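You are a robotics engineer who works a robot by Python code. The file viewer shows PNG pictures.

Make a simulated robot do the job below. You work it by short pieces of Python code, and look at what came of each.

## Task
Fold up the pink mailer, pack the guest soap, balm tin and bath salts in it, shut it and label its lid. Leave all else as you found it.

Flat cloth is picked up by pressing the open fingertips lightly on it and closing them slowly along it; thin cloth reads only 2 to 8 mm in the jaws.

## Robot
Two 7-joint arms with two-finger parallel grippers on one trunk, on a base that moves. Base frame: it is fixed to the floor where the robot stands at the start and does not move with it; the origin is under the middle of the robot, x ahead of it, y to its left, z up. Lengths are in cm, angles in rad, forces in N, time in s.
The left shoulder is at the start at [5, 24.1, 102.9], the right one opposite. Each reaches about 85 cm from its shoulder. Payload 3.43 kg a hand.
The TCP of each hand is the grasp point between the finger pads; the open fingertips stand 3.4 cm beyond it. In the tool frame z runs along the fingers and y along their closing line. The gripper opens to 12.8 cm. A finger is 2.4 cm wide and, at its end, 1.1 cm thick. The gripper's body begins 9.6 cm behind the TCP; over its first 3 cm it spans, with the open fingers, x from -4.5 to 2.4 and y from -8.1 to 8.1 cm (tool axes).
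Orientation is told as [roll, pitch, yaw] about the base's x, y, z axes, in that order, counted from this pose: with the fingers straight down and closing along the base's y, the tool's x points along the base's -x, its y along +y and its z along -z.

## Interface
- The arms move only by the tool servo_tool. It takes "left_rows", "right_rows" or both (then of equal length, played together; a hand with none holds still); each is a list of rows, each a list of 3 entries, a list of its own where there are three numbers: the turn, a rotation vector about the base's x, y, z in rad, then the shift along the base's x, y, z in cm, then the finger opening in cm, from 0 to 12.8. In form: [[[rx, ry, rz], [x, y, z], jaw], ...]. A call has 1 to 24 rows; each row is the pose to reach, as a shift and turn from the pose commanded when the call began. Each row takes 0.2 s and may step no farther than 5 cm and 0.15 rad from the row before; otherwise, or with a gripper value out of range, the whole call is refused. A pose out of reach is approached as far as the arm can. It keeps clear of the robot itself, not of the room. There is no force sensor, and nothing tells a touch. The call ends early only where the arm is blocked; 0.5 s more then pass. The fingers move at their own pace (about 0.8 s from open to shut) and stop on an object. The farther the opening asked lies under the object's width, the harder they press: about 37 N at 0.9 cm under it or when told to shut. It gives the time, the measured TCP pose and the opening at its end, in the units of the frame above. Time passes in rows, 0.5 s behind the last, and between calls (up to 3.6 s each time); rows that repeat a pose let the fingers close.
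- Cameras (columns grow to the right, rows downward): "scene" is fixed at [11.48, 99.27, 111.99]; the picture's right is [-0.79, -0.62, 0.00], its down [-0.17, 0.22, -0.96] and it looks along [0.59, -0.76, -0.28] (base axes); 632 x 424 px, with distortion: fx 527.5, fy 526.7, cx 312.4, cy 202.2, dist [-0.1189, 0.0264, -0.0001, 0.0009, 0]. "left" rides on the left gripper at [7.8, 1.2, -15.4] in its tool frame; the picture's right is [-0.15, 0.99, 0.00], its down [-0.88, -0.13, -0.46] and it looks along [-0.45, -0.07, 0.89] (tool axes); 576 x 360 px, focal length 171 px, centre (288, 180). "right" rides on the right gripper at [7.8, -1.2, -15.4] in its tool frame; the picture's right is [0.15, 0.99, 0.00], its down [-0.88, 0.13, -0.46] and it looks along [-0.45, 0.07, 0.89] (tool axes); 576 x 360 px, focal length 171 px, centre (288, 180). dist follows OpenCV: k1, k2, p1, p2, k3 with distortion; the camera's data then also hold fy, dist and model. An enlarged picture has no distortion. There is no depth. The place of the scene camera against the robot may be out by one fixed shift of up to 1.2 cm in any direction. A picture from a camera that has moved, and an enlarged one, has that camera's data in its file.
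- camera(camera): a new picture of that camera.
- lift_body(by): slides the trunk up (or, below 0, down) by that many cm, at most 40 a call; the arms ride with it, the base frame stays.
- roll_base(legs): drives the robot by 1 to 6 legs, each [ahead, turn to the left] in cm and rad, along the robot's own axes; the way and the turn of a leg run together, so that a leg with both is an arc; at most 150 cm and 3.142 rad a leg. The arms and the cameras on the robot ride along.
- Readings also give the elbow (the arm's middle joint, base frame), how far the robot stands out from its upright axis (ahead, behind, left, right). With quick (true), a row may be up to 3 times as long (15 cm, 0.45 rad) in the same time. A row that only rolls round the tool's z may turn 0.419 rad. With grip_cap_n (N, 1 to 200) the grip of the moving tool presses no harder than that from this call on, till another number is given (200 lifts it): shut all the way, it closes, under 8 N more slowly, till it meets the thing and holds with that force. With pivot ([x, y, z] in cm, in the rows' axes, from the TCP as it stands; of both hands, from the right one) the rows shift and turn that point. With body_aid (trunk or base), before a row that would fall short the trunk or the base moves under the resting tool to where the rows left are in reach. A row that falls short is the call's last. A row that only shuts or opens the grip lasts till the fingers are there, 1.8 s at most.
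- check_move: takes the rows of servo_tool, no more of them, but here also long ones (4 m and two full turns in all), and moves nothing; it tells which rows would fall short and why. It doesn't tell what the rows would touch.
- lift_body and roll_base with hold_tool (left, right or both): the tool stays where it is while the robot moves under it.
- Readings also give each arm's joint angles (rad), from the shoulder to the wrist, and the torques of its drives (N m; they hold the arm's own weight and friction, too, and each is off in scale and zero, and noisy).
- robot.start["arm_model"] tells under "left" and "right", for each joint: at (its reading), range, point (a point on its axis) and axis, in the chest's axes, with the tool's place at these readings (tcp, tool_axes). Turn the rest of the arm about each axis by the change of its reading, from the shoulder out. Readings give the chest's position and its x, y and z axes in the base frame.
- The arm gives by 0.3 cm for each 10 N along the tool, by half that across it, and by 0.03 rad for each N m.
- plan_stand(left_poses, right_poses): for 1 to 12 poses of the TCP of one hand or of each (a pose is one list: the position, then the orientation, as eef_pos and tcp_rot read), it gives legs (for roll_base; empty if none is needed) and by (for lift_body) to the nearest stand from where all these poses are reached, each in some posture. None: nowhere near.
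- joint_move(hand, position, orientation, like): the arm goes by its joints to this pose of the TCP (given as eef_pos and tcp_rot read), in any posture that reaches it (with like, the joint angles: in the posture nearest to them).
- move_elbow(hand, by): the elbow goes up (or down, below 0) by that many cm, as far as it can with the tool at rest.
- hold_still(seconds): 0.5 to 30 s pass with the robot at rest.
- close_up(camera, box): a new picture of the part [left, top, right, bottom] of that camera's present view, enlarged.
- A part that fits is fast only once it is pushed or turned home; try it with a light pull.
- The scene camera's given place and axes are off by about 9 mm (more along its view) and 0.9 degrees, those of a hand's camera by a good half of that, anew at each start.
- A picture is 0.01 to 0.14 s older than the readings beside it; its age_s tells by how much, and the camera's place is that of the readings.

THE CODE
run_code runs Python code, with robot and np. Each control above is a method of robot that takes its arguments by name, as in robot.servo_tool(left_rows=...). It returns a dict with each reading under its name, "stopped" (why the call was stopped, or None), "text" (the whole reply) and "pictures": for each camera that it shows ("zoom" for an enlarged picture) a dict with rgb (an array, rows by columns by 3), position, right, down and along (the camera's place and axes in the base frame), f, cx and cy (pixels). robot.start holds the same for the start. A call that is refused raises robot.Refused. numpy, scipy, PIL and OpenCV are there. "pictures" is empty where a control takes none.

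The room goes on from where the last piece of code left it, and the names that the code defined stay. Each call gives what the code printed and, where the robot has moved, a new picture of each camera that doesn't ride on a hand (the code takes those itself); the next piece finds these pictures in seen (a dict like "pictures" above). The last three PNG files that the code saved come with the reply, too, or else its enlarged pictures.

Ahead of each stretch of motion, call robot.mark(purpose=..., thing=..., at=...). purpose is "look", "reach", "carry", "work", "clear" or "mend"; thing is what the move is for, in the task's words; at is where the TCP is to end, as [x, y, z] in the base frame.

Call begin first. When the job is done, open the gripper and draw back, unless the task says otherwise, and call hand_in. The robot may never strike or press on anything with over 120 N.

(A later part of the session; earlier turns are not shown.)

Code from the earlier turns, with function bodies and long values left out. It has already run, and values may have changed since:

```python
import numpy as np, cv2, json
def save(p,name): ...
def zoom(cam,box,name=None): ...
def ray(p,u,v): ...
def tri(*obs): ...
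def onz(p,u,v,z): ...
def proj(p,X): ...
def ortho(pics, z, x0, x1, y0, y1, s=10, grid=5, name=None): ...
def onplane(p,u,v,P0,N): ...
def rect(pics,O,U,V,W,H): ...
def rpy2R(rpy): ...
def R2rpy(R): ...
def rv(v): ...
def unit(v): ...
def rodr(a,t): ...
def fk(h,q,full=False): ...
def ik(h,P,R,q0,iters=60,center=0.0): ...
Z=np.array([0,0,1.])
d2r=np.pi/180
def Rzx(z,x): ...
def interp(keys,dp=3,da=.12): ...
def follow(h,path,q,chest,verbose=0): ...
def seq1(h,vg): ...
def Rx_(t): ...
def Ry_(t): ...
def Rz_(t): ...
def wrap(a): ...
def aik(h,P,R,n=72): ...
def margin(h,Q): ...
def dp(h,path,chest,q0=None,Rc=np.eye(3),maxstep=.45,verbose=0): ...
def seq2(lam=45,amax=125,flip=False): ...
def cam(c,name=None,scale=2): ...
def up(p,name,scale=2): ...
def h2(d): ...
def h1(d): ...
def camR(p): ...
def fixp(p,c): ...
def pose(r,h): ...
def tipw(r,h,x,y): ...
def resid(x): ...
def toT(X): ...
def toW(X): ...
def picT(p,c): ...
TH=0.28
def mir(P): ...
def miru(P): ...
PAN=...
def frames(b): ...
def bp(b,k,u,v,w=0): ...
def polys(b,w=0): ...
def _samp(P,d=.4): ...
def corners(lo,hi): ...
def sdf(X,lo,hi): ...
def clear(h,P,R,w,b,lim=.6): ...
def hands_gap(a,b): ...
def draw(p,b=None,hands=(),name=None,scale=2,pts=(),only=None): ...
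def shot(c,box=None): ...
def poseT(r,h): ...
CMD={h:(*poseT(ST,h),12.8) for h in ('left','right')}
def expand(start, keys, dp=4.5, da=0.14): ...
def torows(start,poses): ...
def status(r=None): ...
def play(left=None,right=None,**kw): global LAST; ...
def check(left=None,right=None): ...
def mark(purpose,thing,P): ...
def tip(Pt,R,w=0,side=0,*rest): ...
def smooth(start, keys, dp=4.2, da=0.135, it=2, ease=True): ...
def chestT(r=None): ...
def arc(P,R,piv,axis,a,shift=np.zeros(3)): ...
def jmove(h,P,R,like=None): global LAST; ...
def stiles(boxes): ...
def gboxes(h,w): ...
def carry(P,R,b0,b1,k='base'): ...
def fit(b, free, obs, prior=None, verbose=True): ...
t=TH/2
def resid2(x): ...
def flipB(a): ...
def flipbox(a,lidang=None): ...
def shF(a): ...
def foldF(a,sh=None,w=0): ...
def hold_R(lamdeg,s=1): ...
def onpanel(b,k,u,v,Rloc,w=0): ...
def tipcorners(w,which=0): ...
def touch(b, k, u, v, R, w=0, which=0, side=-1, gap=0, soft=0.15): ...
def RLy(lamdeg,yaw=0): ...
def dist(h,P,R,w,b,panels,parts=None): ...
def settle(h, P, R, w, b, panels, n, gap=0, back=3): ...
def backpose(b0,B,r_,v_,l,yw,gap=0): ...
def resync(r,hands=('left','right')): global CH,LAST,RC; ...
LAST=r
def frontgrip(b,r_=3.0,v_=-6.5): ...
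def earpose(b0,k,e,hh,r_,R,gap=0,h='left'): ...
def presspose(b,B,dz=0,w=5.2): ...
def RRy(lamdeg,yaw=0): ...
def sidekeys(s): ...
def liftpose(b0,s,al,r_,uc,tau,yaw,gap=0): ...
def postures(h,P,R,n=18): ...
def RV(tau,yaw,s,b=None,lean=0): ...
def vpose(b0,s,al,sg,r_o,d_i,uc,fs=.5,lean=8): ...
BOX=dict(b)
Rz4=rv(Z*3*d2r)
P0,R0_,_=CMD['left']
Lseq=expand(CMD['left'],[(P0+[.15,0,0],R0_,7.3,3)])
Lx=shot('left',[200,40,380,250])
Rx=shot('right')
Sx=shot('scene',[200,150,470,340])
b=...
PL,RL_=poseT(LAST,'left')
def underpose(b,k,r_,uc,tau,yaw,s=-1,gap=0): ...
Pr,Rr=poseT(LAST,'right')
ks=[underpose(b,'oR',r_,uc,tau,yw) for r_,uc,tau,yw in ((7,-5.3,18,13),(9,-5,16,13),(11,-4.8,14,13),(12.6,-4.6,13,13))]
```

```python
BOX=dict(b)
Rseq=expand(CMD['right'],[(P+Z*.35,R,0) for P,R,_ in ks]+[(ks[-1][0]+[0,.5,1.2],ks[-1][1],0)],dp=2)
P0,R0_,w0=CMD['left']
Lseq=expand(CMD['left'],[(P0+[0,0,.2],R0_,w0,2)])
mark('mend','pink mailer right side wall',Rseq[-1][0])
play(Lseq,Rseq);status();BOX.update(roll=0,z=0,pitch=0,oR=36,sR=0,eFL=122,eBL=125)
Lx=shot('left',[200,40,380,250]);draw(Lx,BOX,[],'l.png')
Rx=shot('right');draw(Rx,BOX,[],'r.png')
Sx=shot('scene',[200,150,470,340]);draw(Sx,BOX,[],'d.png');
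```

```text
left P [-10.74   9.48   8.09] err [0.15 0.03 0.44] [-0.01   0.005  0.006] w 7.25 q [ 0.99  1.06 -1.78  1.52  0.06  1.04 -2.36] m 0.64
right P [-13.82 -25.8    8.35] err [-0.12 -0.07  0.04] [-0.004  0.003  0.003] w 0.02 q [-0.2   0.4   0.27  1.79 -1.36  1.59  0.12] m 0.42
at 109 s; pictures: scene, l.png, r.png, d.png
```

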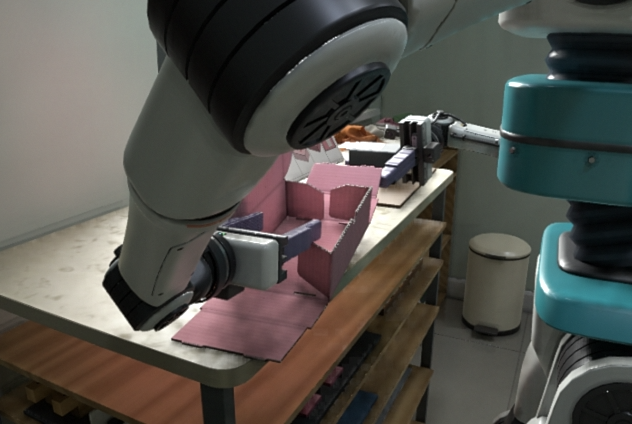

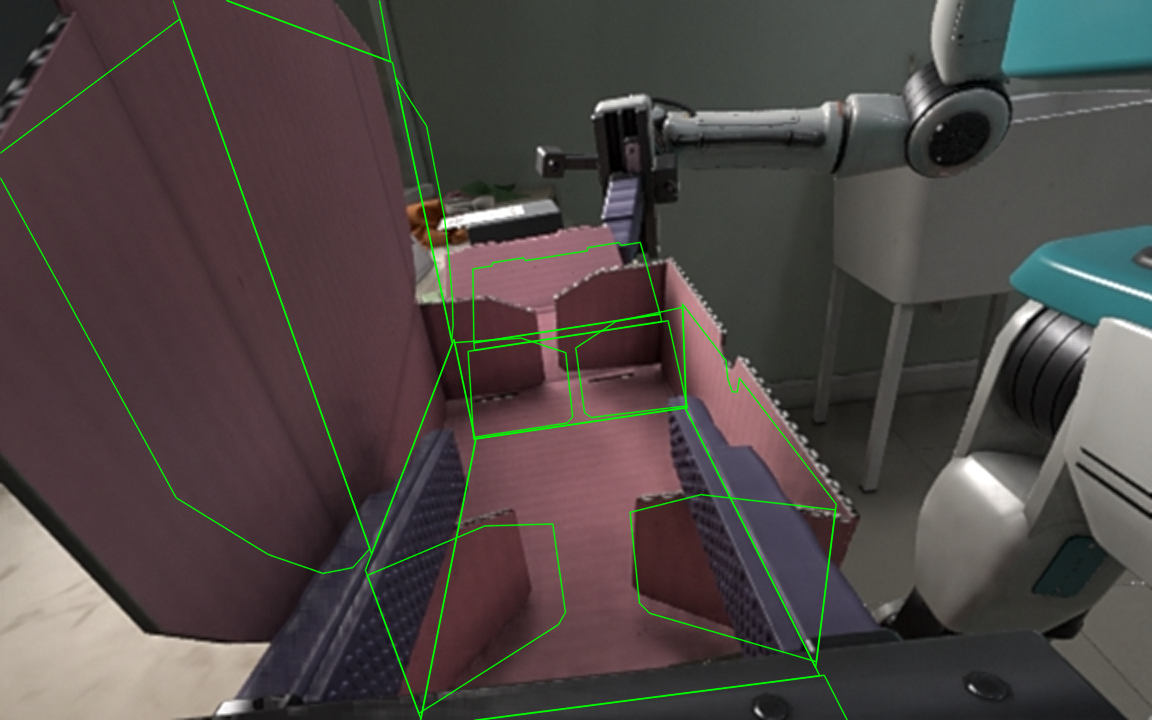

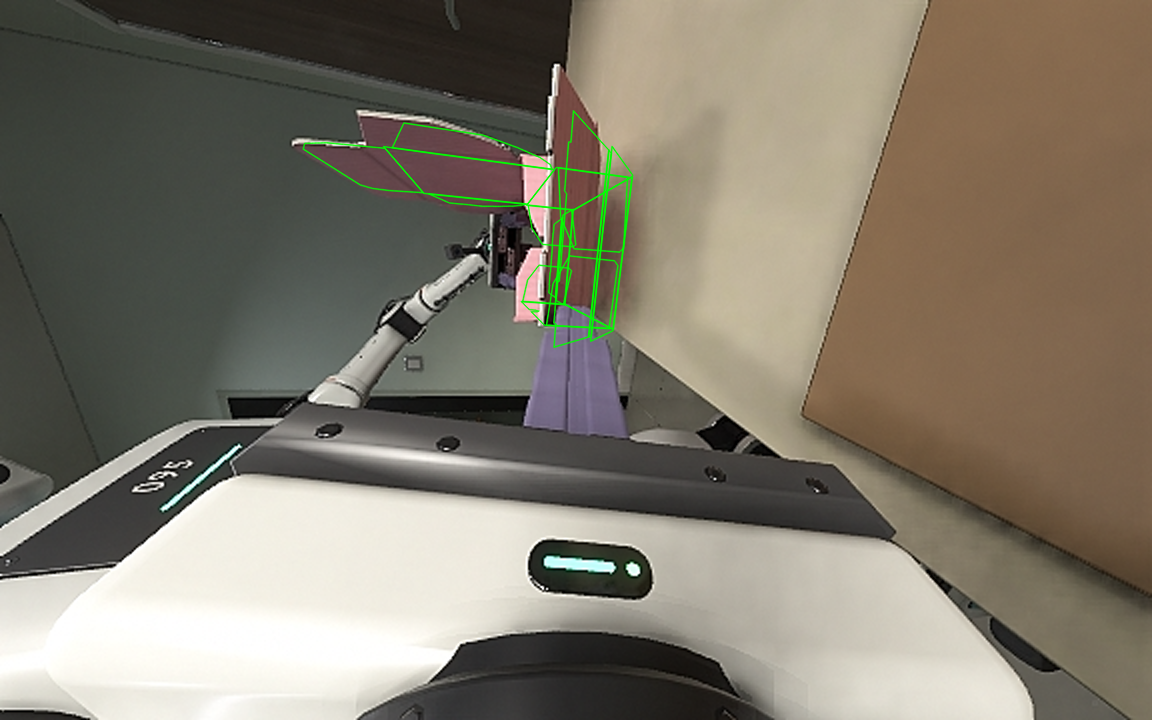

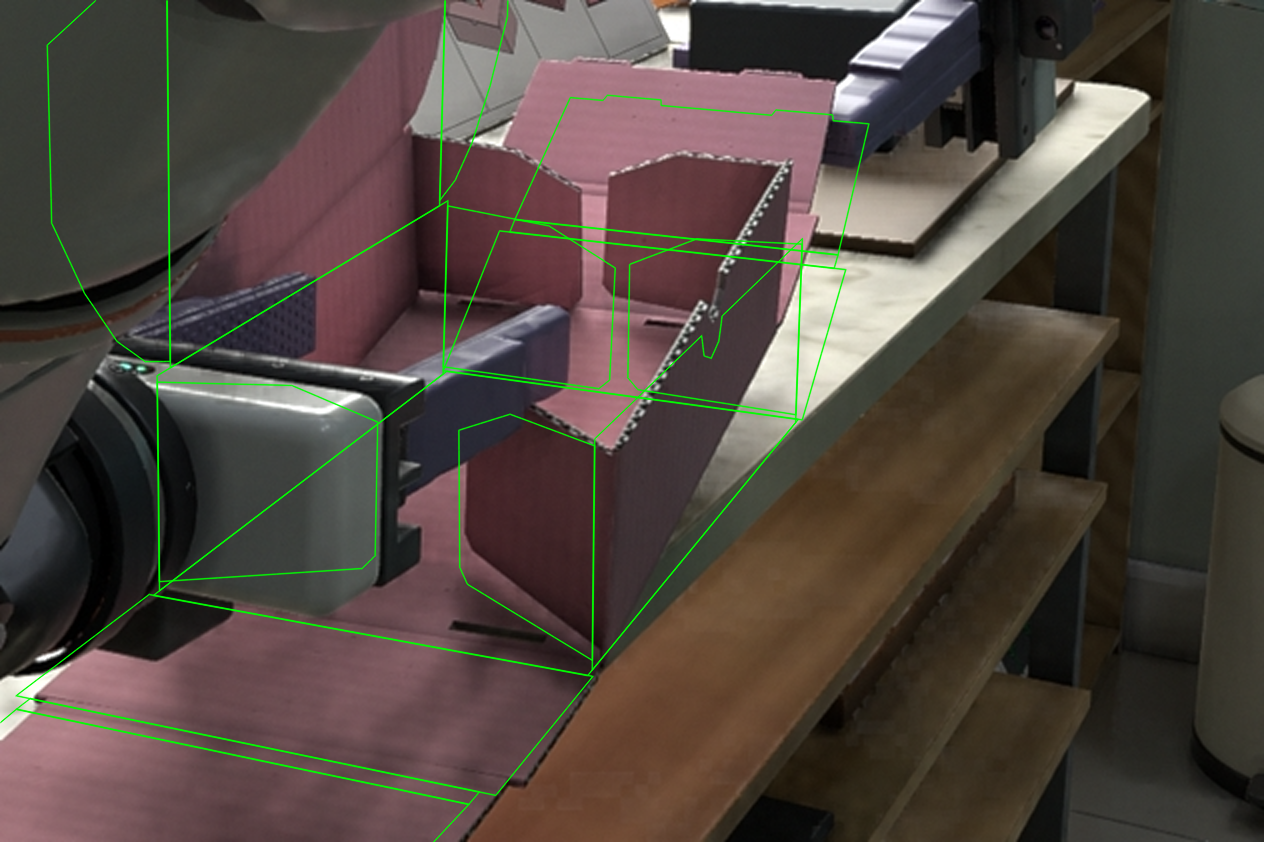

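```python
Lx=shot('left');Rx=shot('right');Sx=shot('scene')
draw(Lx,None,name='a.png');draw(Rx,None,name='b.png');draw(Sx,None,name='c.png')
status()
print(PAN)
```

```text
left P [-10.74   9.48   8.09] err [0.15 0.03 0.44] [-0.01   0.005  0.006] w 7.25 q [ 0.99  1.06 -1.78  1.52  0.06  1.04 -2.36] m 0.64
right P [-13.82 -25.8    8.35] err [-0.12 -0.07  0.04] [-0.004  0.003  0.003] w 0.02 q [-0.2   0.4   0.27  1.79 -1.36  1.59  0.12] m 0.42
{'base': (None, None, None, [(-6.95, -10.8), (-6.95, 10.8), (6.95, 10.8), (6.95, -10.8)]), 'F': ('base', (-6.95, 0), array([0., 1., 0.]), [(-6.95, 10.45), (-13.85, 10.45), (-13.85, 1.05), (-13.1, 0.75), (-12.78, 0), (-13.1, -0.75), (-13.85, -1.05), (-13.85, -10.45), (-6.95, -10.45)]), 'B': ('base', (6.95, 0), array([-0., -1., -0.]), [(6.95, 10.45), (13.85, 10.45), (13.85, -10.45), (6.95, -10.45)]), 'eFL': ('F', (0, 10.45), array([1., 0., 0.]), [(-7.25, 10.45), (-7.25, 16.6), (-7.65, 17), (-12.05, 17), (-13.35, 14.4), (-13.65, 10.45)]), 'eFR': ('F', (0, -10.45), array([-1., -0., -0.]), [(-7.25, -10.45), (-7.25, -16.6), (-7.65, -17), (-12.05, -17), (-13.35, -14.4), (-13.65, -10.45)]), 'eBL': ('B', (0, 10.45), array([1., 0., 0.]), [(7.25, 10.45), (7.25, 16.6), (7.65, 17), (12.05, 17), (13.35, 14.4), (13.65, 10.45)]), 'eBR': ('B', (0, -10.45), array([-1., -0., -0.]), [(7.25, -10.45), (7.25, -16.6), (7.65, -17), (12.05, -17), (13.35, -14.4), (13.65, -10.45)]), 'lid': ('B', (13.85, 0), array([-0., -1., -0.]), [(13.85, 9.7), (27.3, 9.7), (27.3, -9.7), (13.85, -9.7)]), 'fL': ('lid', (0, 9.7), array([1., 0., 0.]), [(14.05, 9.7), (14.5, 11.1), (15.6, 12.6), (17.5, 14.2), (19.9, 15.7), (24.7, 15.7), (26.7, 9.7)]), 'fR': ('lid', (0, -9.7), array([-1., -0., -0.]), [(14.05, -9.7), (14.5, -11.1), (15.6, -12.6), (17.5, -14.2), (19.9, -15.7), (24.7,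 -15.7), (26.7, -9.7)]), 'tuck': ('lid', (27.3, 0), array([-0., -1., -0.]), [(27.3, 9.3), (31.3, 9.3), (33, 8.6), (33.8, 6.9), (33.8, -6.9), (33, -8.6), (31.3, -9.3), (27.3, -9.3)]), 'oL': ('base', (0, 10.8), array([1., 0., 0.]), [(-7.1, 10.8), (-7.1, 17.75), (7.1, 17.75), (7.1, 10.8)]), 'sL': ('oL', (0, 17.75), array([1., 0., 0.]), [(-6.65, 17.75), (-6.65, 18.4), (6.65, 18.4), (6.65, 17.75)]), 'iL': ('sL', (0, 18.4), array([1., 0., 0.]), [(-6.65, 18.4), (-6.35, 25.05), (-4.9, 25.05), (-4.8, 25.35), (-2.45, 25.35), (-2.35, 25.05), (2.35, 25.05), (2.45, 25.35), (4.8, 25.35), (4.9, 25.05), (6.35, 25.05), (6.65, 18.4)]), 'oR': ('base', (0, -10.8), array([-1., -0., -0.]), [(-7.1, -10.8), (-7.1, -17.75), (7.1, -17.75), (7.1, -10.8)]), 'sR': ('oR', (0, -17.75), array([-1., -0., -0.]), [(-6.65, -17.75), (-6.65, -18.4), (6.65, -18.4), (6.65, -17.75)]), 'iR': ('sR', (0, -18.4), array([-1., -0., -0.]), [(-6.65, -18.4), (-6.35, -25.05), (-4.9, -25.05), (-4.8, -25.35), (-2.45, -25.35), (-2.35, -25.05), (2.35, -25.05), (2.45, -25.35), (4.8, -25.35), (4.9, -25.05), (6.35, -25.05), (6.65, -18.4)])}
at 109 s; pictures: a.png, b.png, c.png
```

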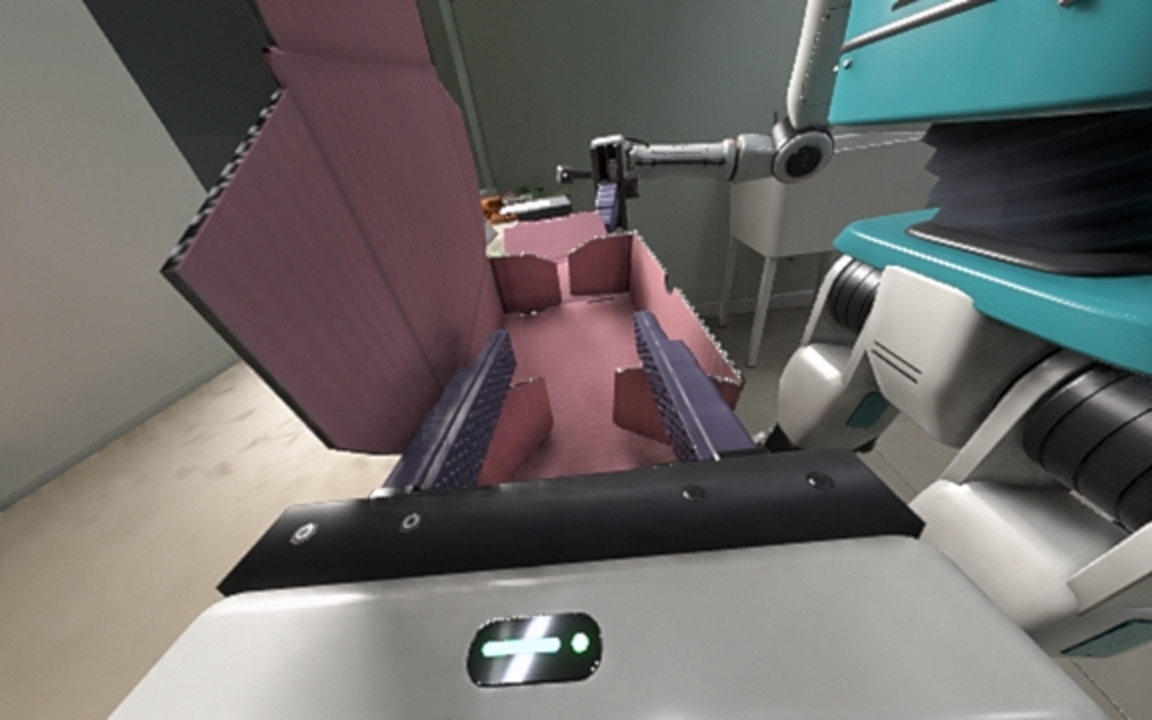

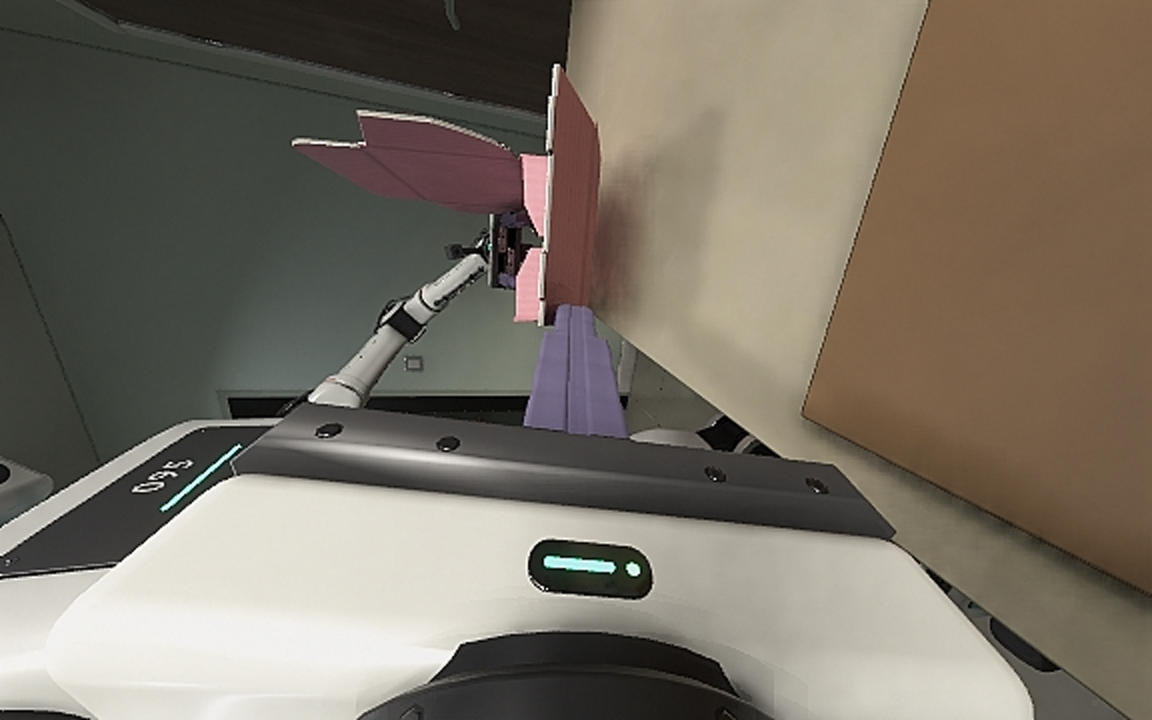

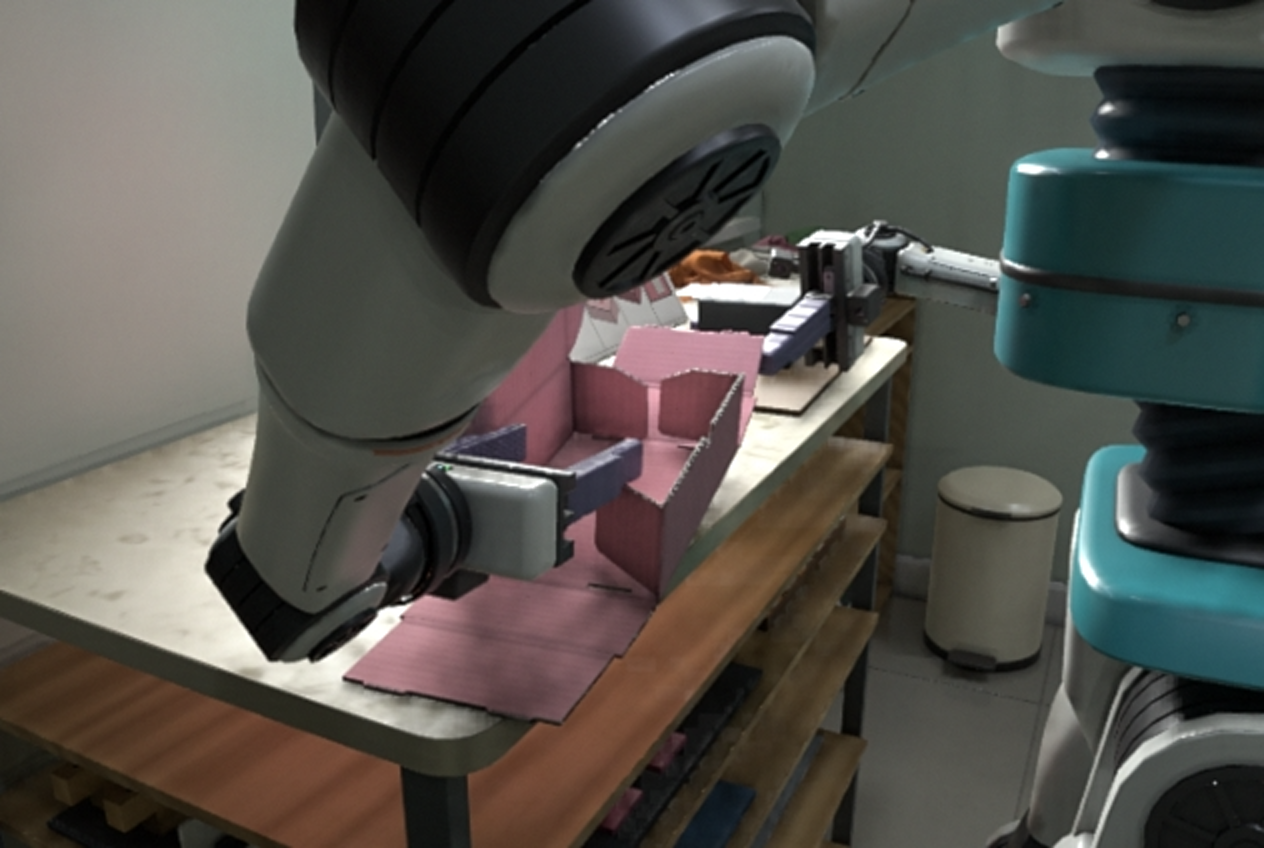

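```python
Sz=shot('scene',[150,130,420,370]);Lz=shot('left',[220,85,400,240]);Rz=shot('right',[200,20,340,180])
print(Sz['rgb'].shape,Lz['rgb'].shape,Rz['rgb'].shape)
b0=dict(BOX,u=-10,v=0.2,z=1.5,yaw=7,roll=-8.5,F=85,B=92,eFL=135,eBL=135,oR=22,oL=8.5)
draw(Sz,b0,name='a.png');draw(Lz,b0,name='b.png');draw(Rz,b0,name='c.png')
```

```text
(421, 632, 3) (360, 576, 3) (360, 576, 3)
at 109 s; pictures: a.png, b.png, c.png
```

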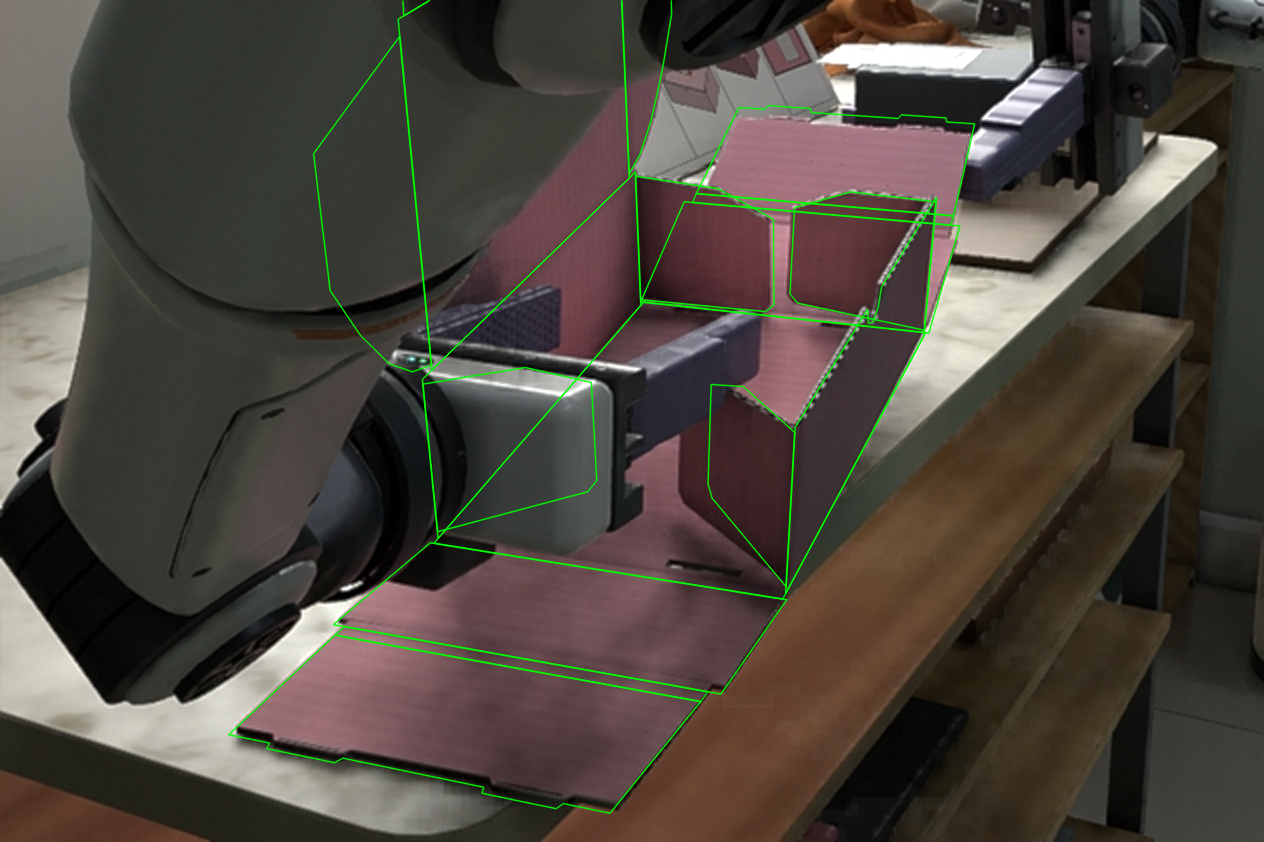

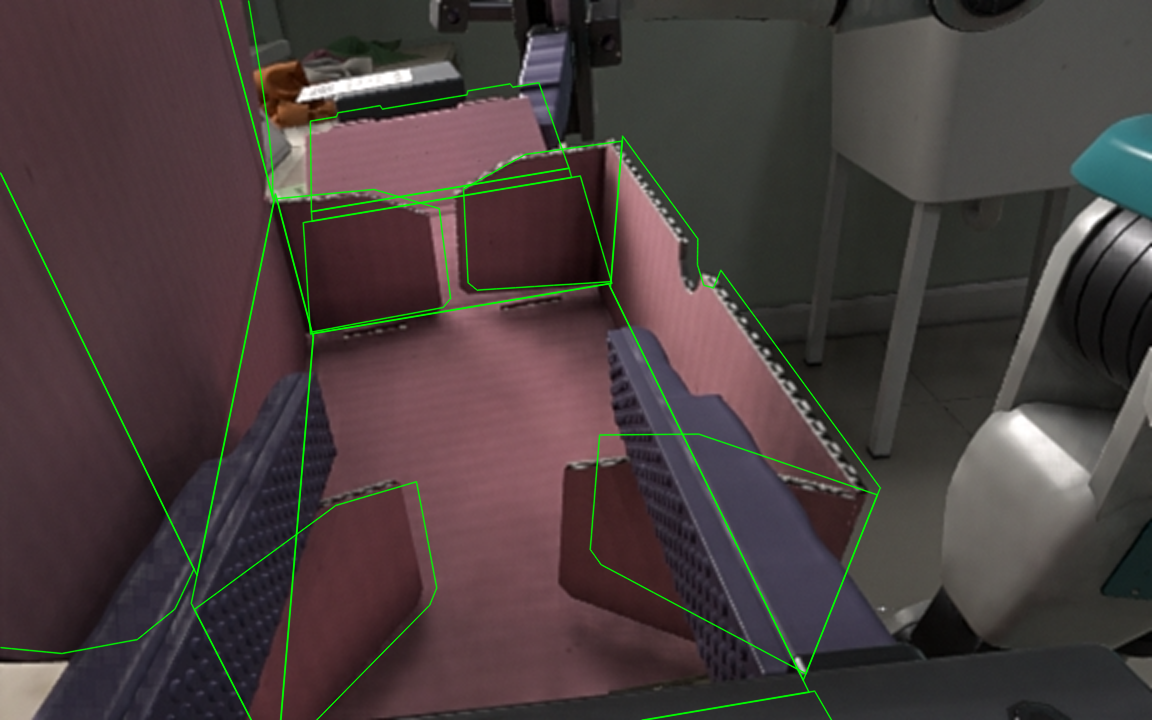

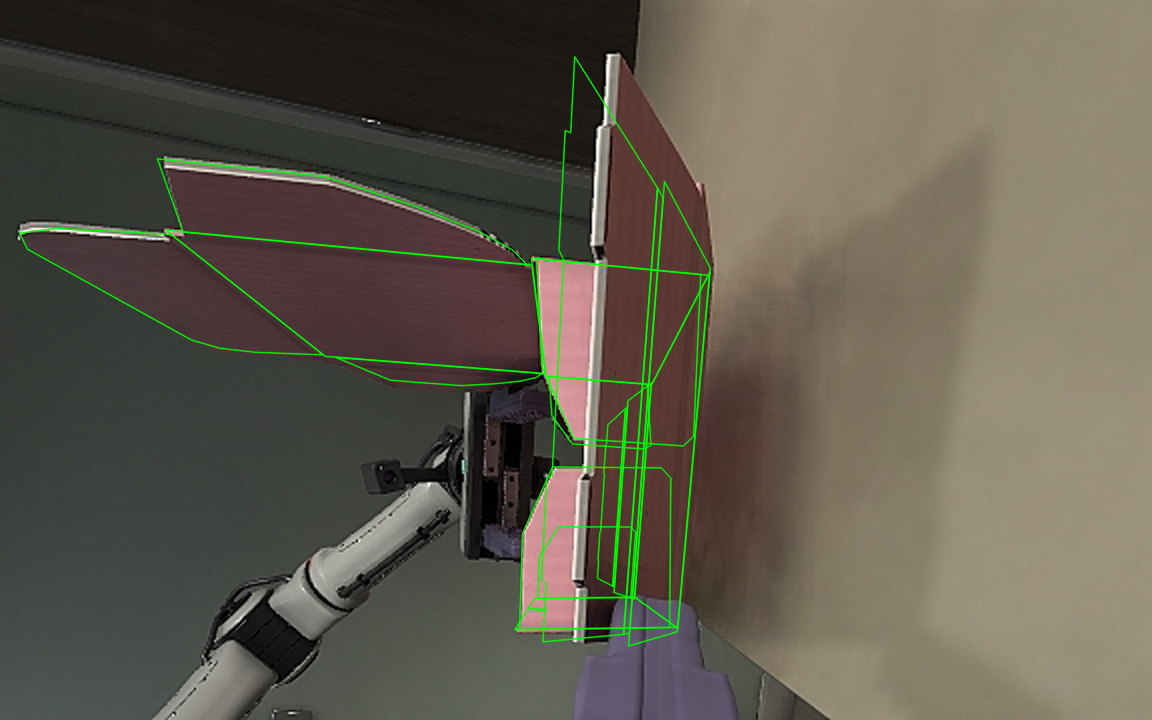

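```python
obs=[(Rz,2,[('iR',6.35,-25.05,0,613,55),('iR',-6.35,-25.05,0,580,640),('oR',7.1,-17.75,0,700,184),('oR',7.1,-10.8,-t,712,268),('fR',24.7,-15.7,0,165,162),('B',13.85,-10.45,0,534,260),('F',-13.85,-10.45,0,519,630)]),
(Sz,2,[('iR',6.35,-25.05,0,738,118),('iR',-6.35,-25.05,0,970,130),('oR',-7.1,-17.75,0,955,238),('iL',6.35,25.05,0,238,733),('iL',-6.35,25.05,0,613,806),('oL',-7.1,17.75,0,722,690),('oL',7.1,17.75,0,337,625),('F',-13.85,10.45,0,794,428),('F',-13.85,-10.45,0,933,200),('B',13.85,-10.45,0,636,177),('eFL',-7.65,17,0,682,492)]),
(Lz,2,[('iR',6.35,-25.05,0,310,125),('iR',-6.35,-25.05,0,527,97),('F',-13.85,-10.45,0,613,142),('F',-13.85,10.45,0,862,495),('B',13.85,-10.45,0,272,197),('eFL',-12.05,17,0,566,466),('eFL',-7.65,17,0,560,583),('eBL',12.05,17,0,398,483),('eBL',7.65,17,0,420,590)])]
t=TH/2
b1=fit(dict(b0,oR=12,sR=5,iR=5),['u','v','z','yaw','roll','pitch','F','B','oR','sR','iR','oL','eFL','eBL'],obs)
draw(Sz,b1,name='a.png');draw(Lz,b1,name='b.png');draw(Rz,b1,name='c.png')
for k in ['base']:
    print(polys(b1)[k].round(2))
print(polys(b1)['eFL'].round(2));print(polys(b1)['eBL'].round(2))
```

```text
{'u': -9.91, 'v': 0.06, 'z': 1.3, 'yaw': 7.24, 'roll': -8.62, 'pitch': 0.15, 'F': 85.67, 'B': 92.92, 'oR': 15.31, 'sR': 7.51, 'iR': 1.02, 'oL': 9.75, 'eFL': 124.02, 'eBL': 140.27} rms cm 0.133 max 0.46
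[[-15.45 -11.41   3.08]
 [-18.15   9.77  -0.16]
 [ -4.36  11.53  -0.2 ]
 [ -1.66  -9.66   3.04]]
[[-18.14   9.47   0.19]
 [-12.67   6.8    1.07]
 [-12.35   6.68   1.52]
 [-12.75   7.29   5.86]
 [-15.18   8.6    6.77]
 [-18.72  10.36   6.5 ]]
[[-4.34 11.23  0.15]
 [-7.64  6.06  0.67]
 [-7.88  5.78  1.1 ]
 [-8.18  6.41  5.45]
 [-6.87  8.78  6.51]
 [-4.77 12.14  6.47]]
at 109 s; pictures: a.png, b.png, c.png
```

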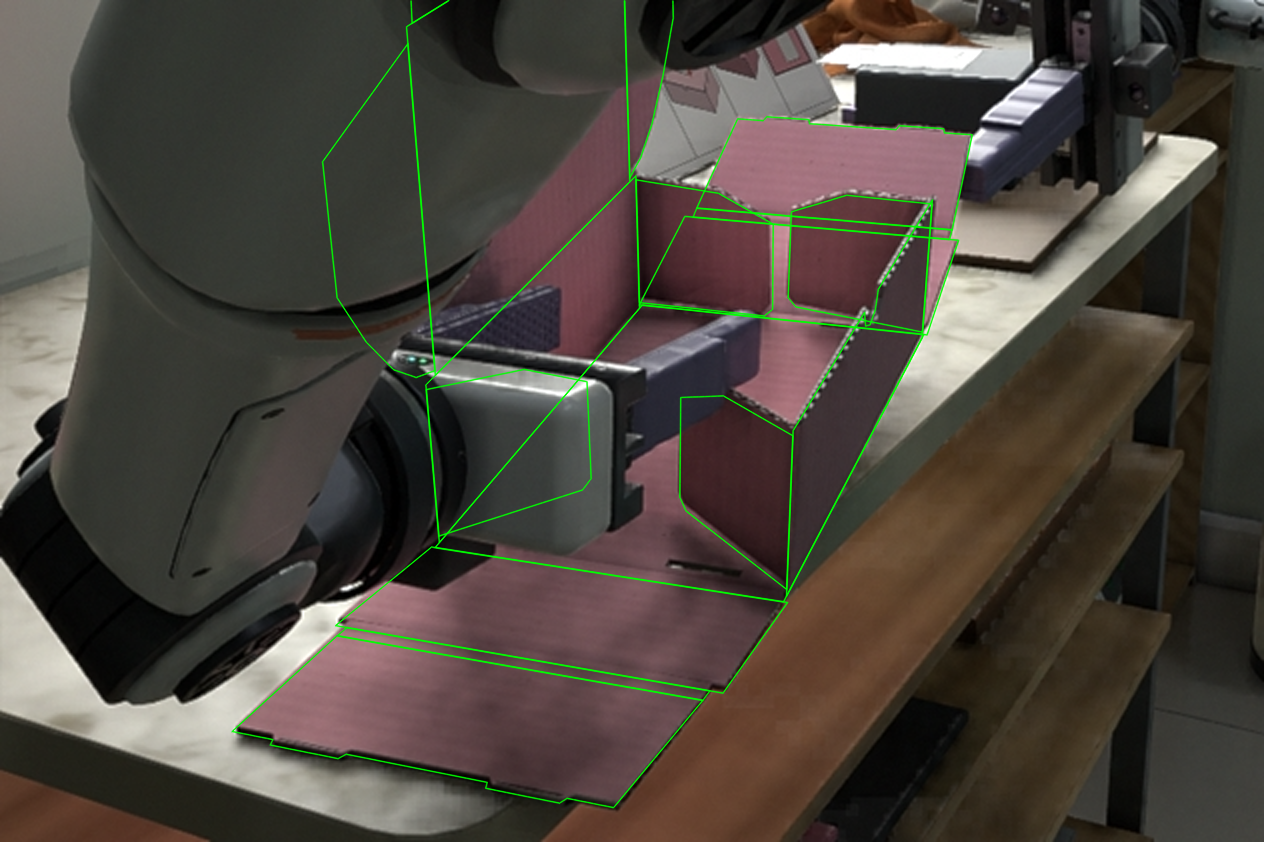

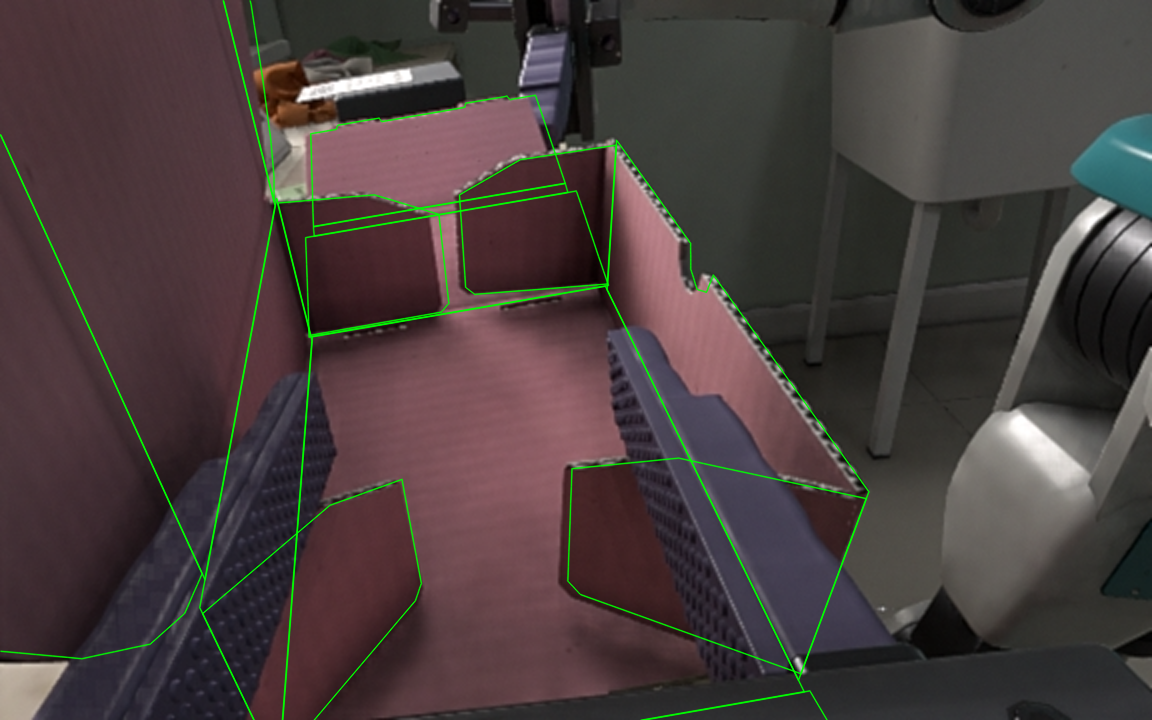

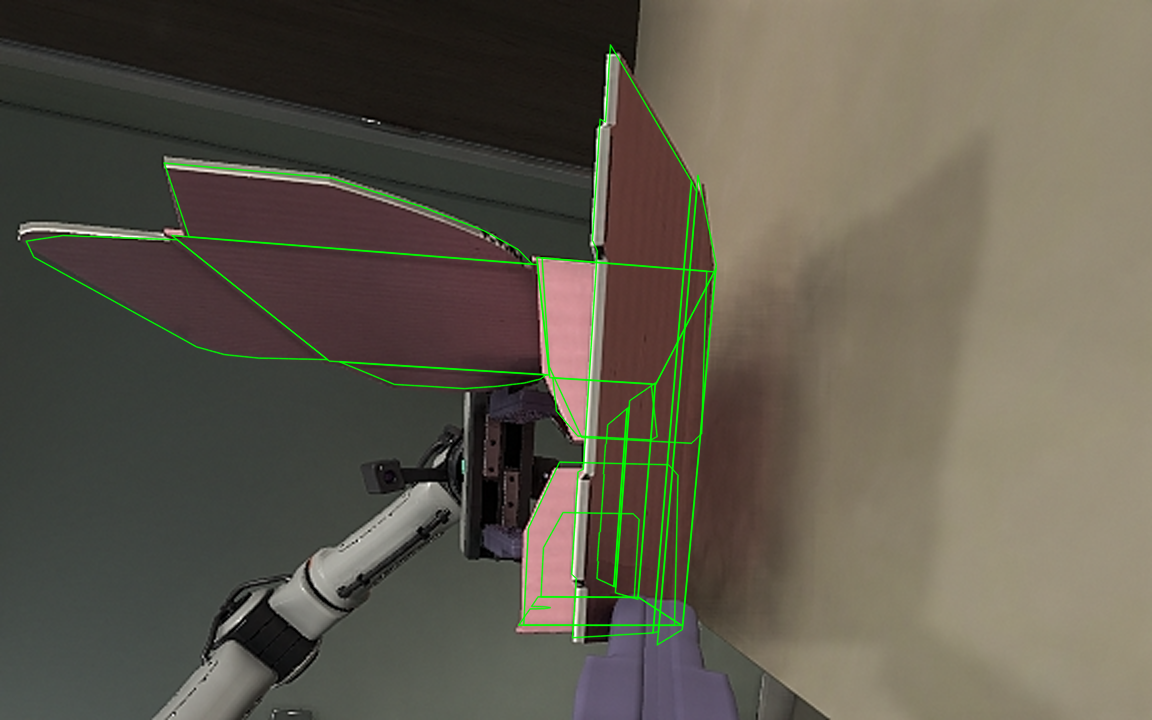

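```python
BOX=dict(b1,z=b1['z']+.3)
P,R=poseT(LAST,'right')
Rp,tp=frames(BOX)['iR'];print('tip corners in iR frame',((tipcorners(0,-1)@R.T+P-tp)@Rp).round(2))
print(clear('right',P,R,0,BOX,1.5));print(clear('left',*poseT(LAST,'left'),7.3,BOX,1))
def rolled(b,roll):
    # same left crease, other roll
    c=bp(b,'base',0,10.8,0);b2=dict(b,roll=roll,pitch=0,oL=-roll);d=c-bp(b2,'base',0,10.8,0)
    return dict(b2,u=b2['u']+d[0],v=b2['v']+d[1],z=b2['z']+d[2])
bf=dict(rolled(BOX,0),z=0);print({k:round(bf[k],2) for k in ('u','v','z','yaw')})
def ipose(b0,s,al,sg,d_i,uc,tau,w,lean=8,fs=.5):
    o,st_,i=sidekeys(s);b=dict(b0,**{o:al,st_:sg*fs,i:sg*(1-fs)});R=RV(tau,0,s,b0,lean)
    which=-1 if R[2,1]<0 else 1
    P=touch(b,i,uc,s*(18.4+d_i),R,w,which,soft=.3);Rb,tb=frames(b)['base']
    P=P+Rb[:,0]*(uc-((P+3.4*R[:,2]-tb)@Rb[:,0]))
    return P,R,w,b
for bb,al,sg,d,uc,tau,w,lean in [(BOX,15.3,8.5,5,-6,13,0,15),(rolled(BOX,-5),25,22,5,-5.3,15,1,13),(rolled(BOX,-2),35,34,4.9,-4.7,17,2.5,10),(bf,42,46,4.8,-4.1,19,4,8),(bf,47,60,4.7,-4.1,20,5,8),(bf,50,80,4.5,-4.1,20,5.6,8)]:
    P,R,w,b=ipose(bb,-1,al,sg,d,uc,tau,w,lean);print(al,sg,P.round(2),clear('right',P,R,w,b,1.2))
```

```text
tip corners in iR frame [[ -7.35 -22.76  -0.27]
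 [ -7.42 -22.39  -1.31]
 [ -5.04 -23.31  -0.62]
 [ -5.11 -22.94  -1.65]]
{'f+:iR': 1.29, 'f-:iR': 0.28}
{'F-:B': 0.68, 'f+:eFL': -0.36, 'F+:eFL': 0.96, 'f-:eBL': -0.17, 'F-:eBL': -0.06, 'F-:lid': 0.58, 'F-:fL': 0.14}
{'u': np.float64(-9.9), 'v': np.float64(-0.06), 'z': 0, 'yaw': 7.24}
15.3 8.5 [-13.51 -26.1    8.7 ] {'f+:iR': 1.1, 'f-:iR': 0.07}
25 22 [-12.86 -24.88   9.08] {'f-:iR': 0.0}
35 34 [-12.3 -23.1   9. ] {'f-:iR': 0.0}
42 46 [-11.8  -21.38   8.58] {'f-:iR': 0.04}
47 60 [-12.06 -19.34   8.69] {'f+:oR': 0.72, 'f+:sR': 0.72, 'f+:iR': 0.87, 'f-:iR': 0.04}
50 80 [-12.31 -17.39   8.08] {'f+:oR': 0.16, 'f+:sR': 0.76, 'f-:iR': 0.08}
at 109 s; pictures: none, as the robot has not moved
```

```python
keys=[]
for bb,al,sg,d,uc,tau,w,lean in [(rolled(BOX,-5),25,22,4.8,-5.3,15,1,13),(rolled(BOX,-2),35,34,4.7,-4.7,17,2.5,10),(bf,42,46,4.6,-4.2,19,4,8)]:
    P,R,w,b=ipose(bb,-1,al,sg,d,uc,tau,w,lean);keys.append((P,R,w,2))
seq=expand(CMD['right'],keys);check(right=seq)
mark('mend','pink mailer, right side wall',keys[-1][0])
print(play(right=seq));status()
Sz=shot('scene',[150,130,420,370]);Lz=shot('left',[220,65,400,240]);Rz=shot('right',[180,10,360,190])
draw(Sz,b,name='a.png');draw(Lz,b,name='b.png');draw(Rz,b,name='c.png')
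```

```text
right 6 rows: every row is in reach
True
left P [-10.69   9.56   8.04] err [0.19 0.11 0.39] [-0.006  0.01   0.007] w 7.26 q [ 0.99  1.06 -1.78  1.52  0.06  1.03 -2.36] m 0.65
right P [-11.86 -21.43   8.53] err [ 0.04 -0.04  0.15] [0.001 0.    0.002] w 3.99 q [-0.03  0.42  0.09  1.78 -1.47  1.6   0.16] m 0.41
at 111 s; pictures: scene, a.png, b.png, c.png
```

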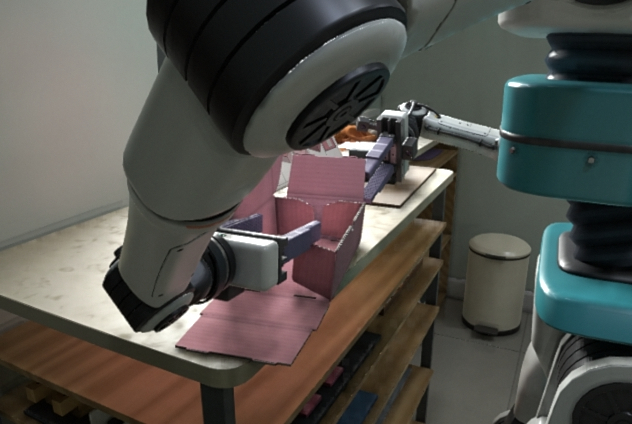

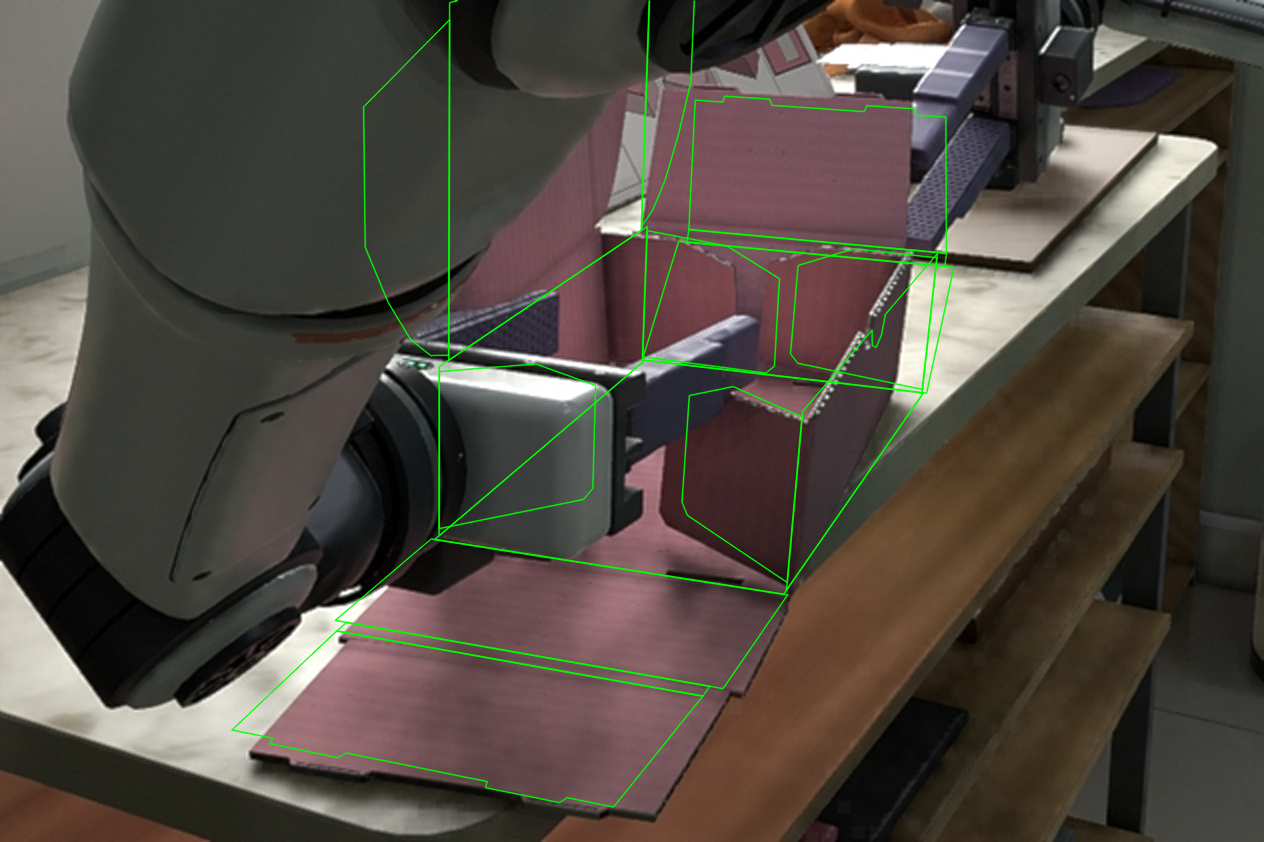

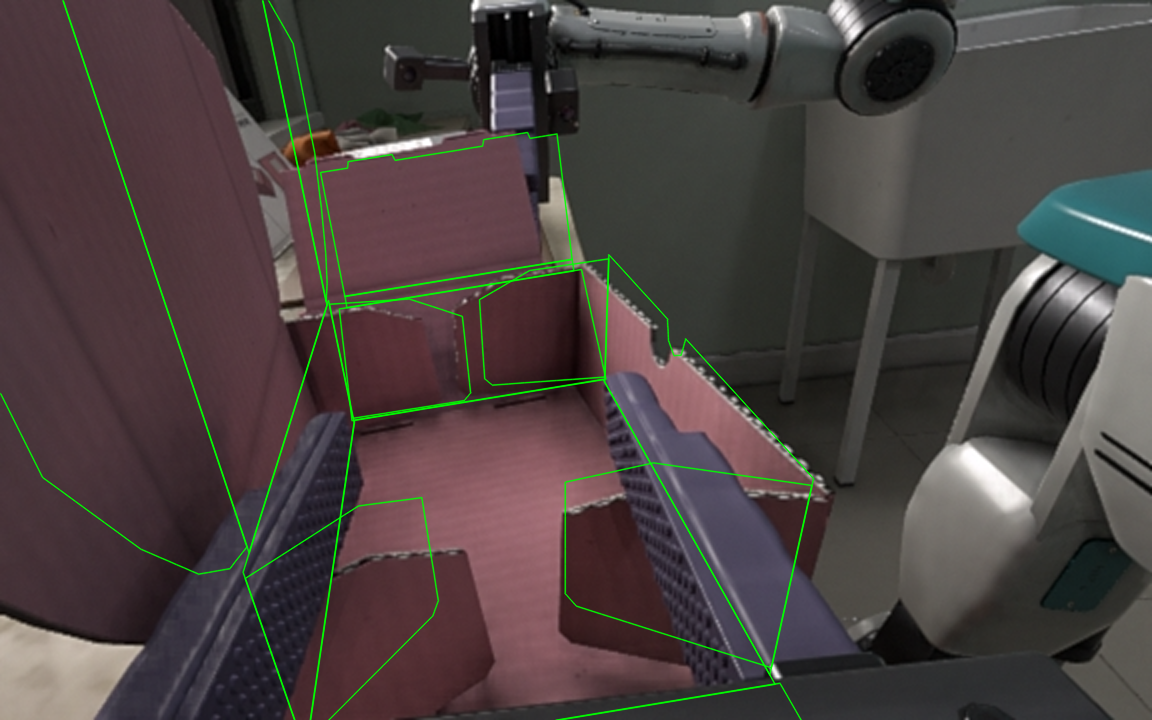

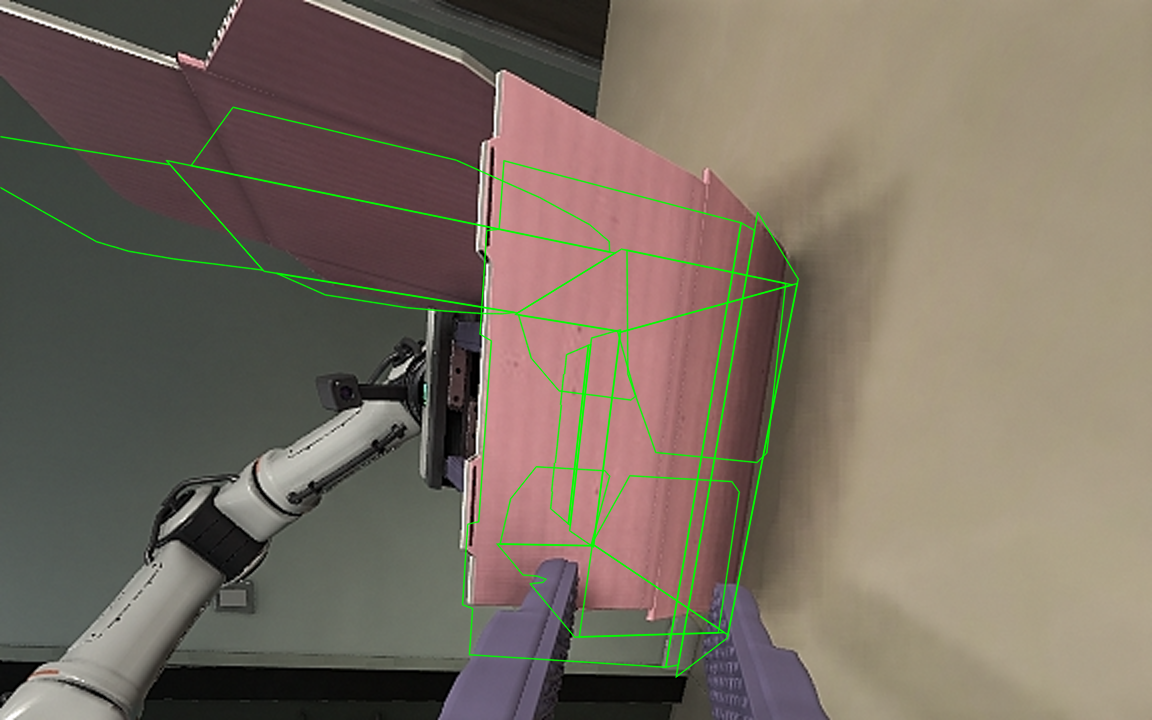

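```python
obs=[(Rz,2,[('iR',6.35,-25.05,0,500,73),('iR',-6.35,-25.05,0,471,604),('oR',7.1,-17.75,0,707,170),('oR',-7.1,-17.75,0,650,619),('oR',7.1,-10.8,-t,786,255),('lid',27.3,-9.7,0,181,58)]),
(Sz,2,[('iR',6.35,-25.05,0,664,90),('iR',-6.35,-25.05,0,913,104),('iL',6.35,25.05,0,251,756),('iL',-6.35,25.05,0,655,818),('oL',-7.1,17.75,0,742,694),('oL',7.1,17.75,0,340,640),('F',-13.85,10.45,0,807,419),('F',-13.85,-10.45,0,909,262),('B',13.85,-10.45,0,598,228),('eFL',-7.65,17,0,662,513),('eFR',-12.05,-17,0,765,263),('eBR',12.05,-17,0,733,264)]),
(Lz,2,[('iR',6.35,-25.05,0,278,172),('iR',-6.35,-25.05,0,518,133),('F',-13.85,-10.45,0,581,264),('F',-13.85,10.45,0,830,497),('B',13.85,-10.45,0,284,322),('eFL',-12.05,17,0,563,513),('eFL',-7.65,17,0,560,630),('eBL',12.05,17,0,465,552),('eBL',7.65,17,0,493,660),('eFR',-12.05,-17,0,455,303),('eBR',12.05,-17,0,424,318)])]
b1=fit(dict(b,yaw=11),['u','v','z','yaw','roll','pitch','F','B','oR','sR','iR','oL','eFL','eBL','eFR','eBR','lid'],obs)
draw(Sz,b1,name='a.png');draw(Lz,b1,name='b.png');draw(Rz,b1,name='c.png')
print(polys(b1)['base'].round(2))
P,R=poseT(LAST,'right')
Rp,tp=frames(b1)['iR'];print('tip corners in iR frame',((tipcorners(4,-1)@R.T+P-tp)@Rp).round(2))
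print(clear('right',P,R,4,b1,1.5));print(clear('left',*poseT(LAST,'left'),7.3,b1,1))
```

```text
{'u': -9.52, 'v': 0.9, 'z': -0.15, 'yaw': 11.52, 'roll': -0.3, 'pitch': -0.07, 'F': 85.47, 'B': 86.5, 'oR': 52.42, 'sR': 12.75, 'iR': 1.31, 'oL': 1.85, 'eFL': 117.92, 'eBL': 113.43, 'eFR': 80.84, 'eBR': 84.12, 'lid': 2.08} rms cm 0.116 max 0.37
[[-14.17 -11.07   0.03]
 [-18.48  10.09  -0.08]
 [ -4.86  12.87  -0.06]
 [ -0.55  -8.3    0.05]]
tip corners in iR frame [[ -7.14 -22.91   0.05]
 [ -7.17 -22.09  -0.69]
 [ -4.79 -23.2   -0.36]
 [ -4.82 -22.38  -1.1 ]]
{'f-:iR': -0.03}
{'f+:eFL': 0.07, 'f-:eBL': 0.2, 'F-:eBL': 0.09, 'F-:fL': 0.58}
at 111 s; pictures: a.png, b.png, c.png
```

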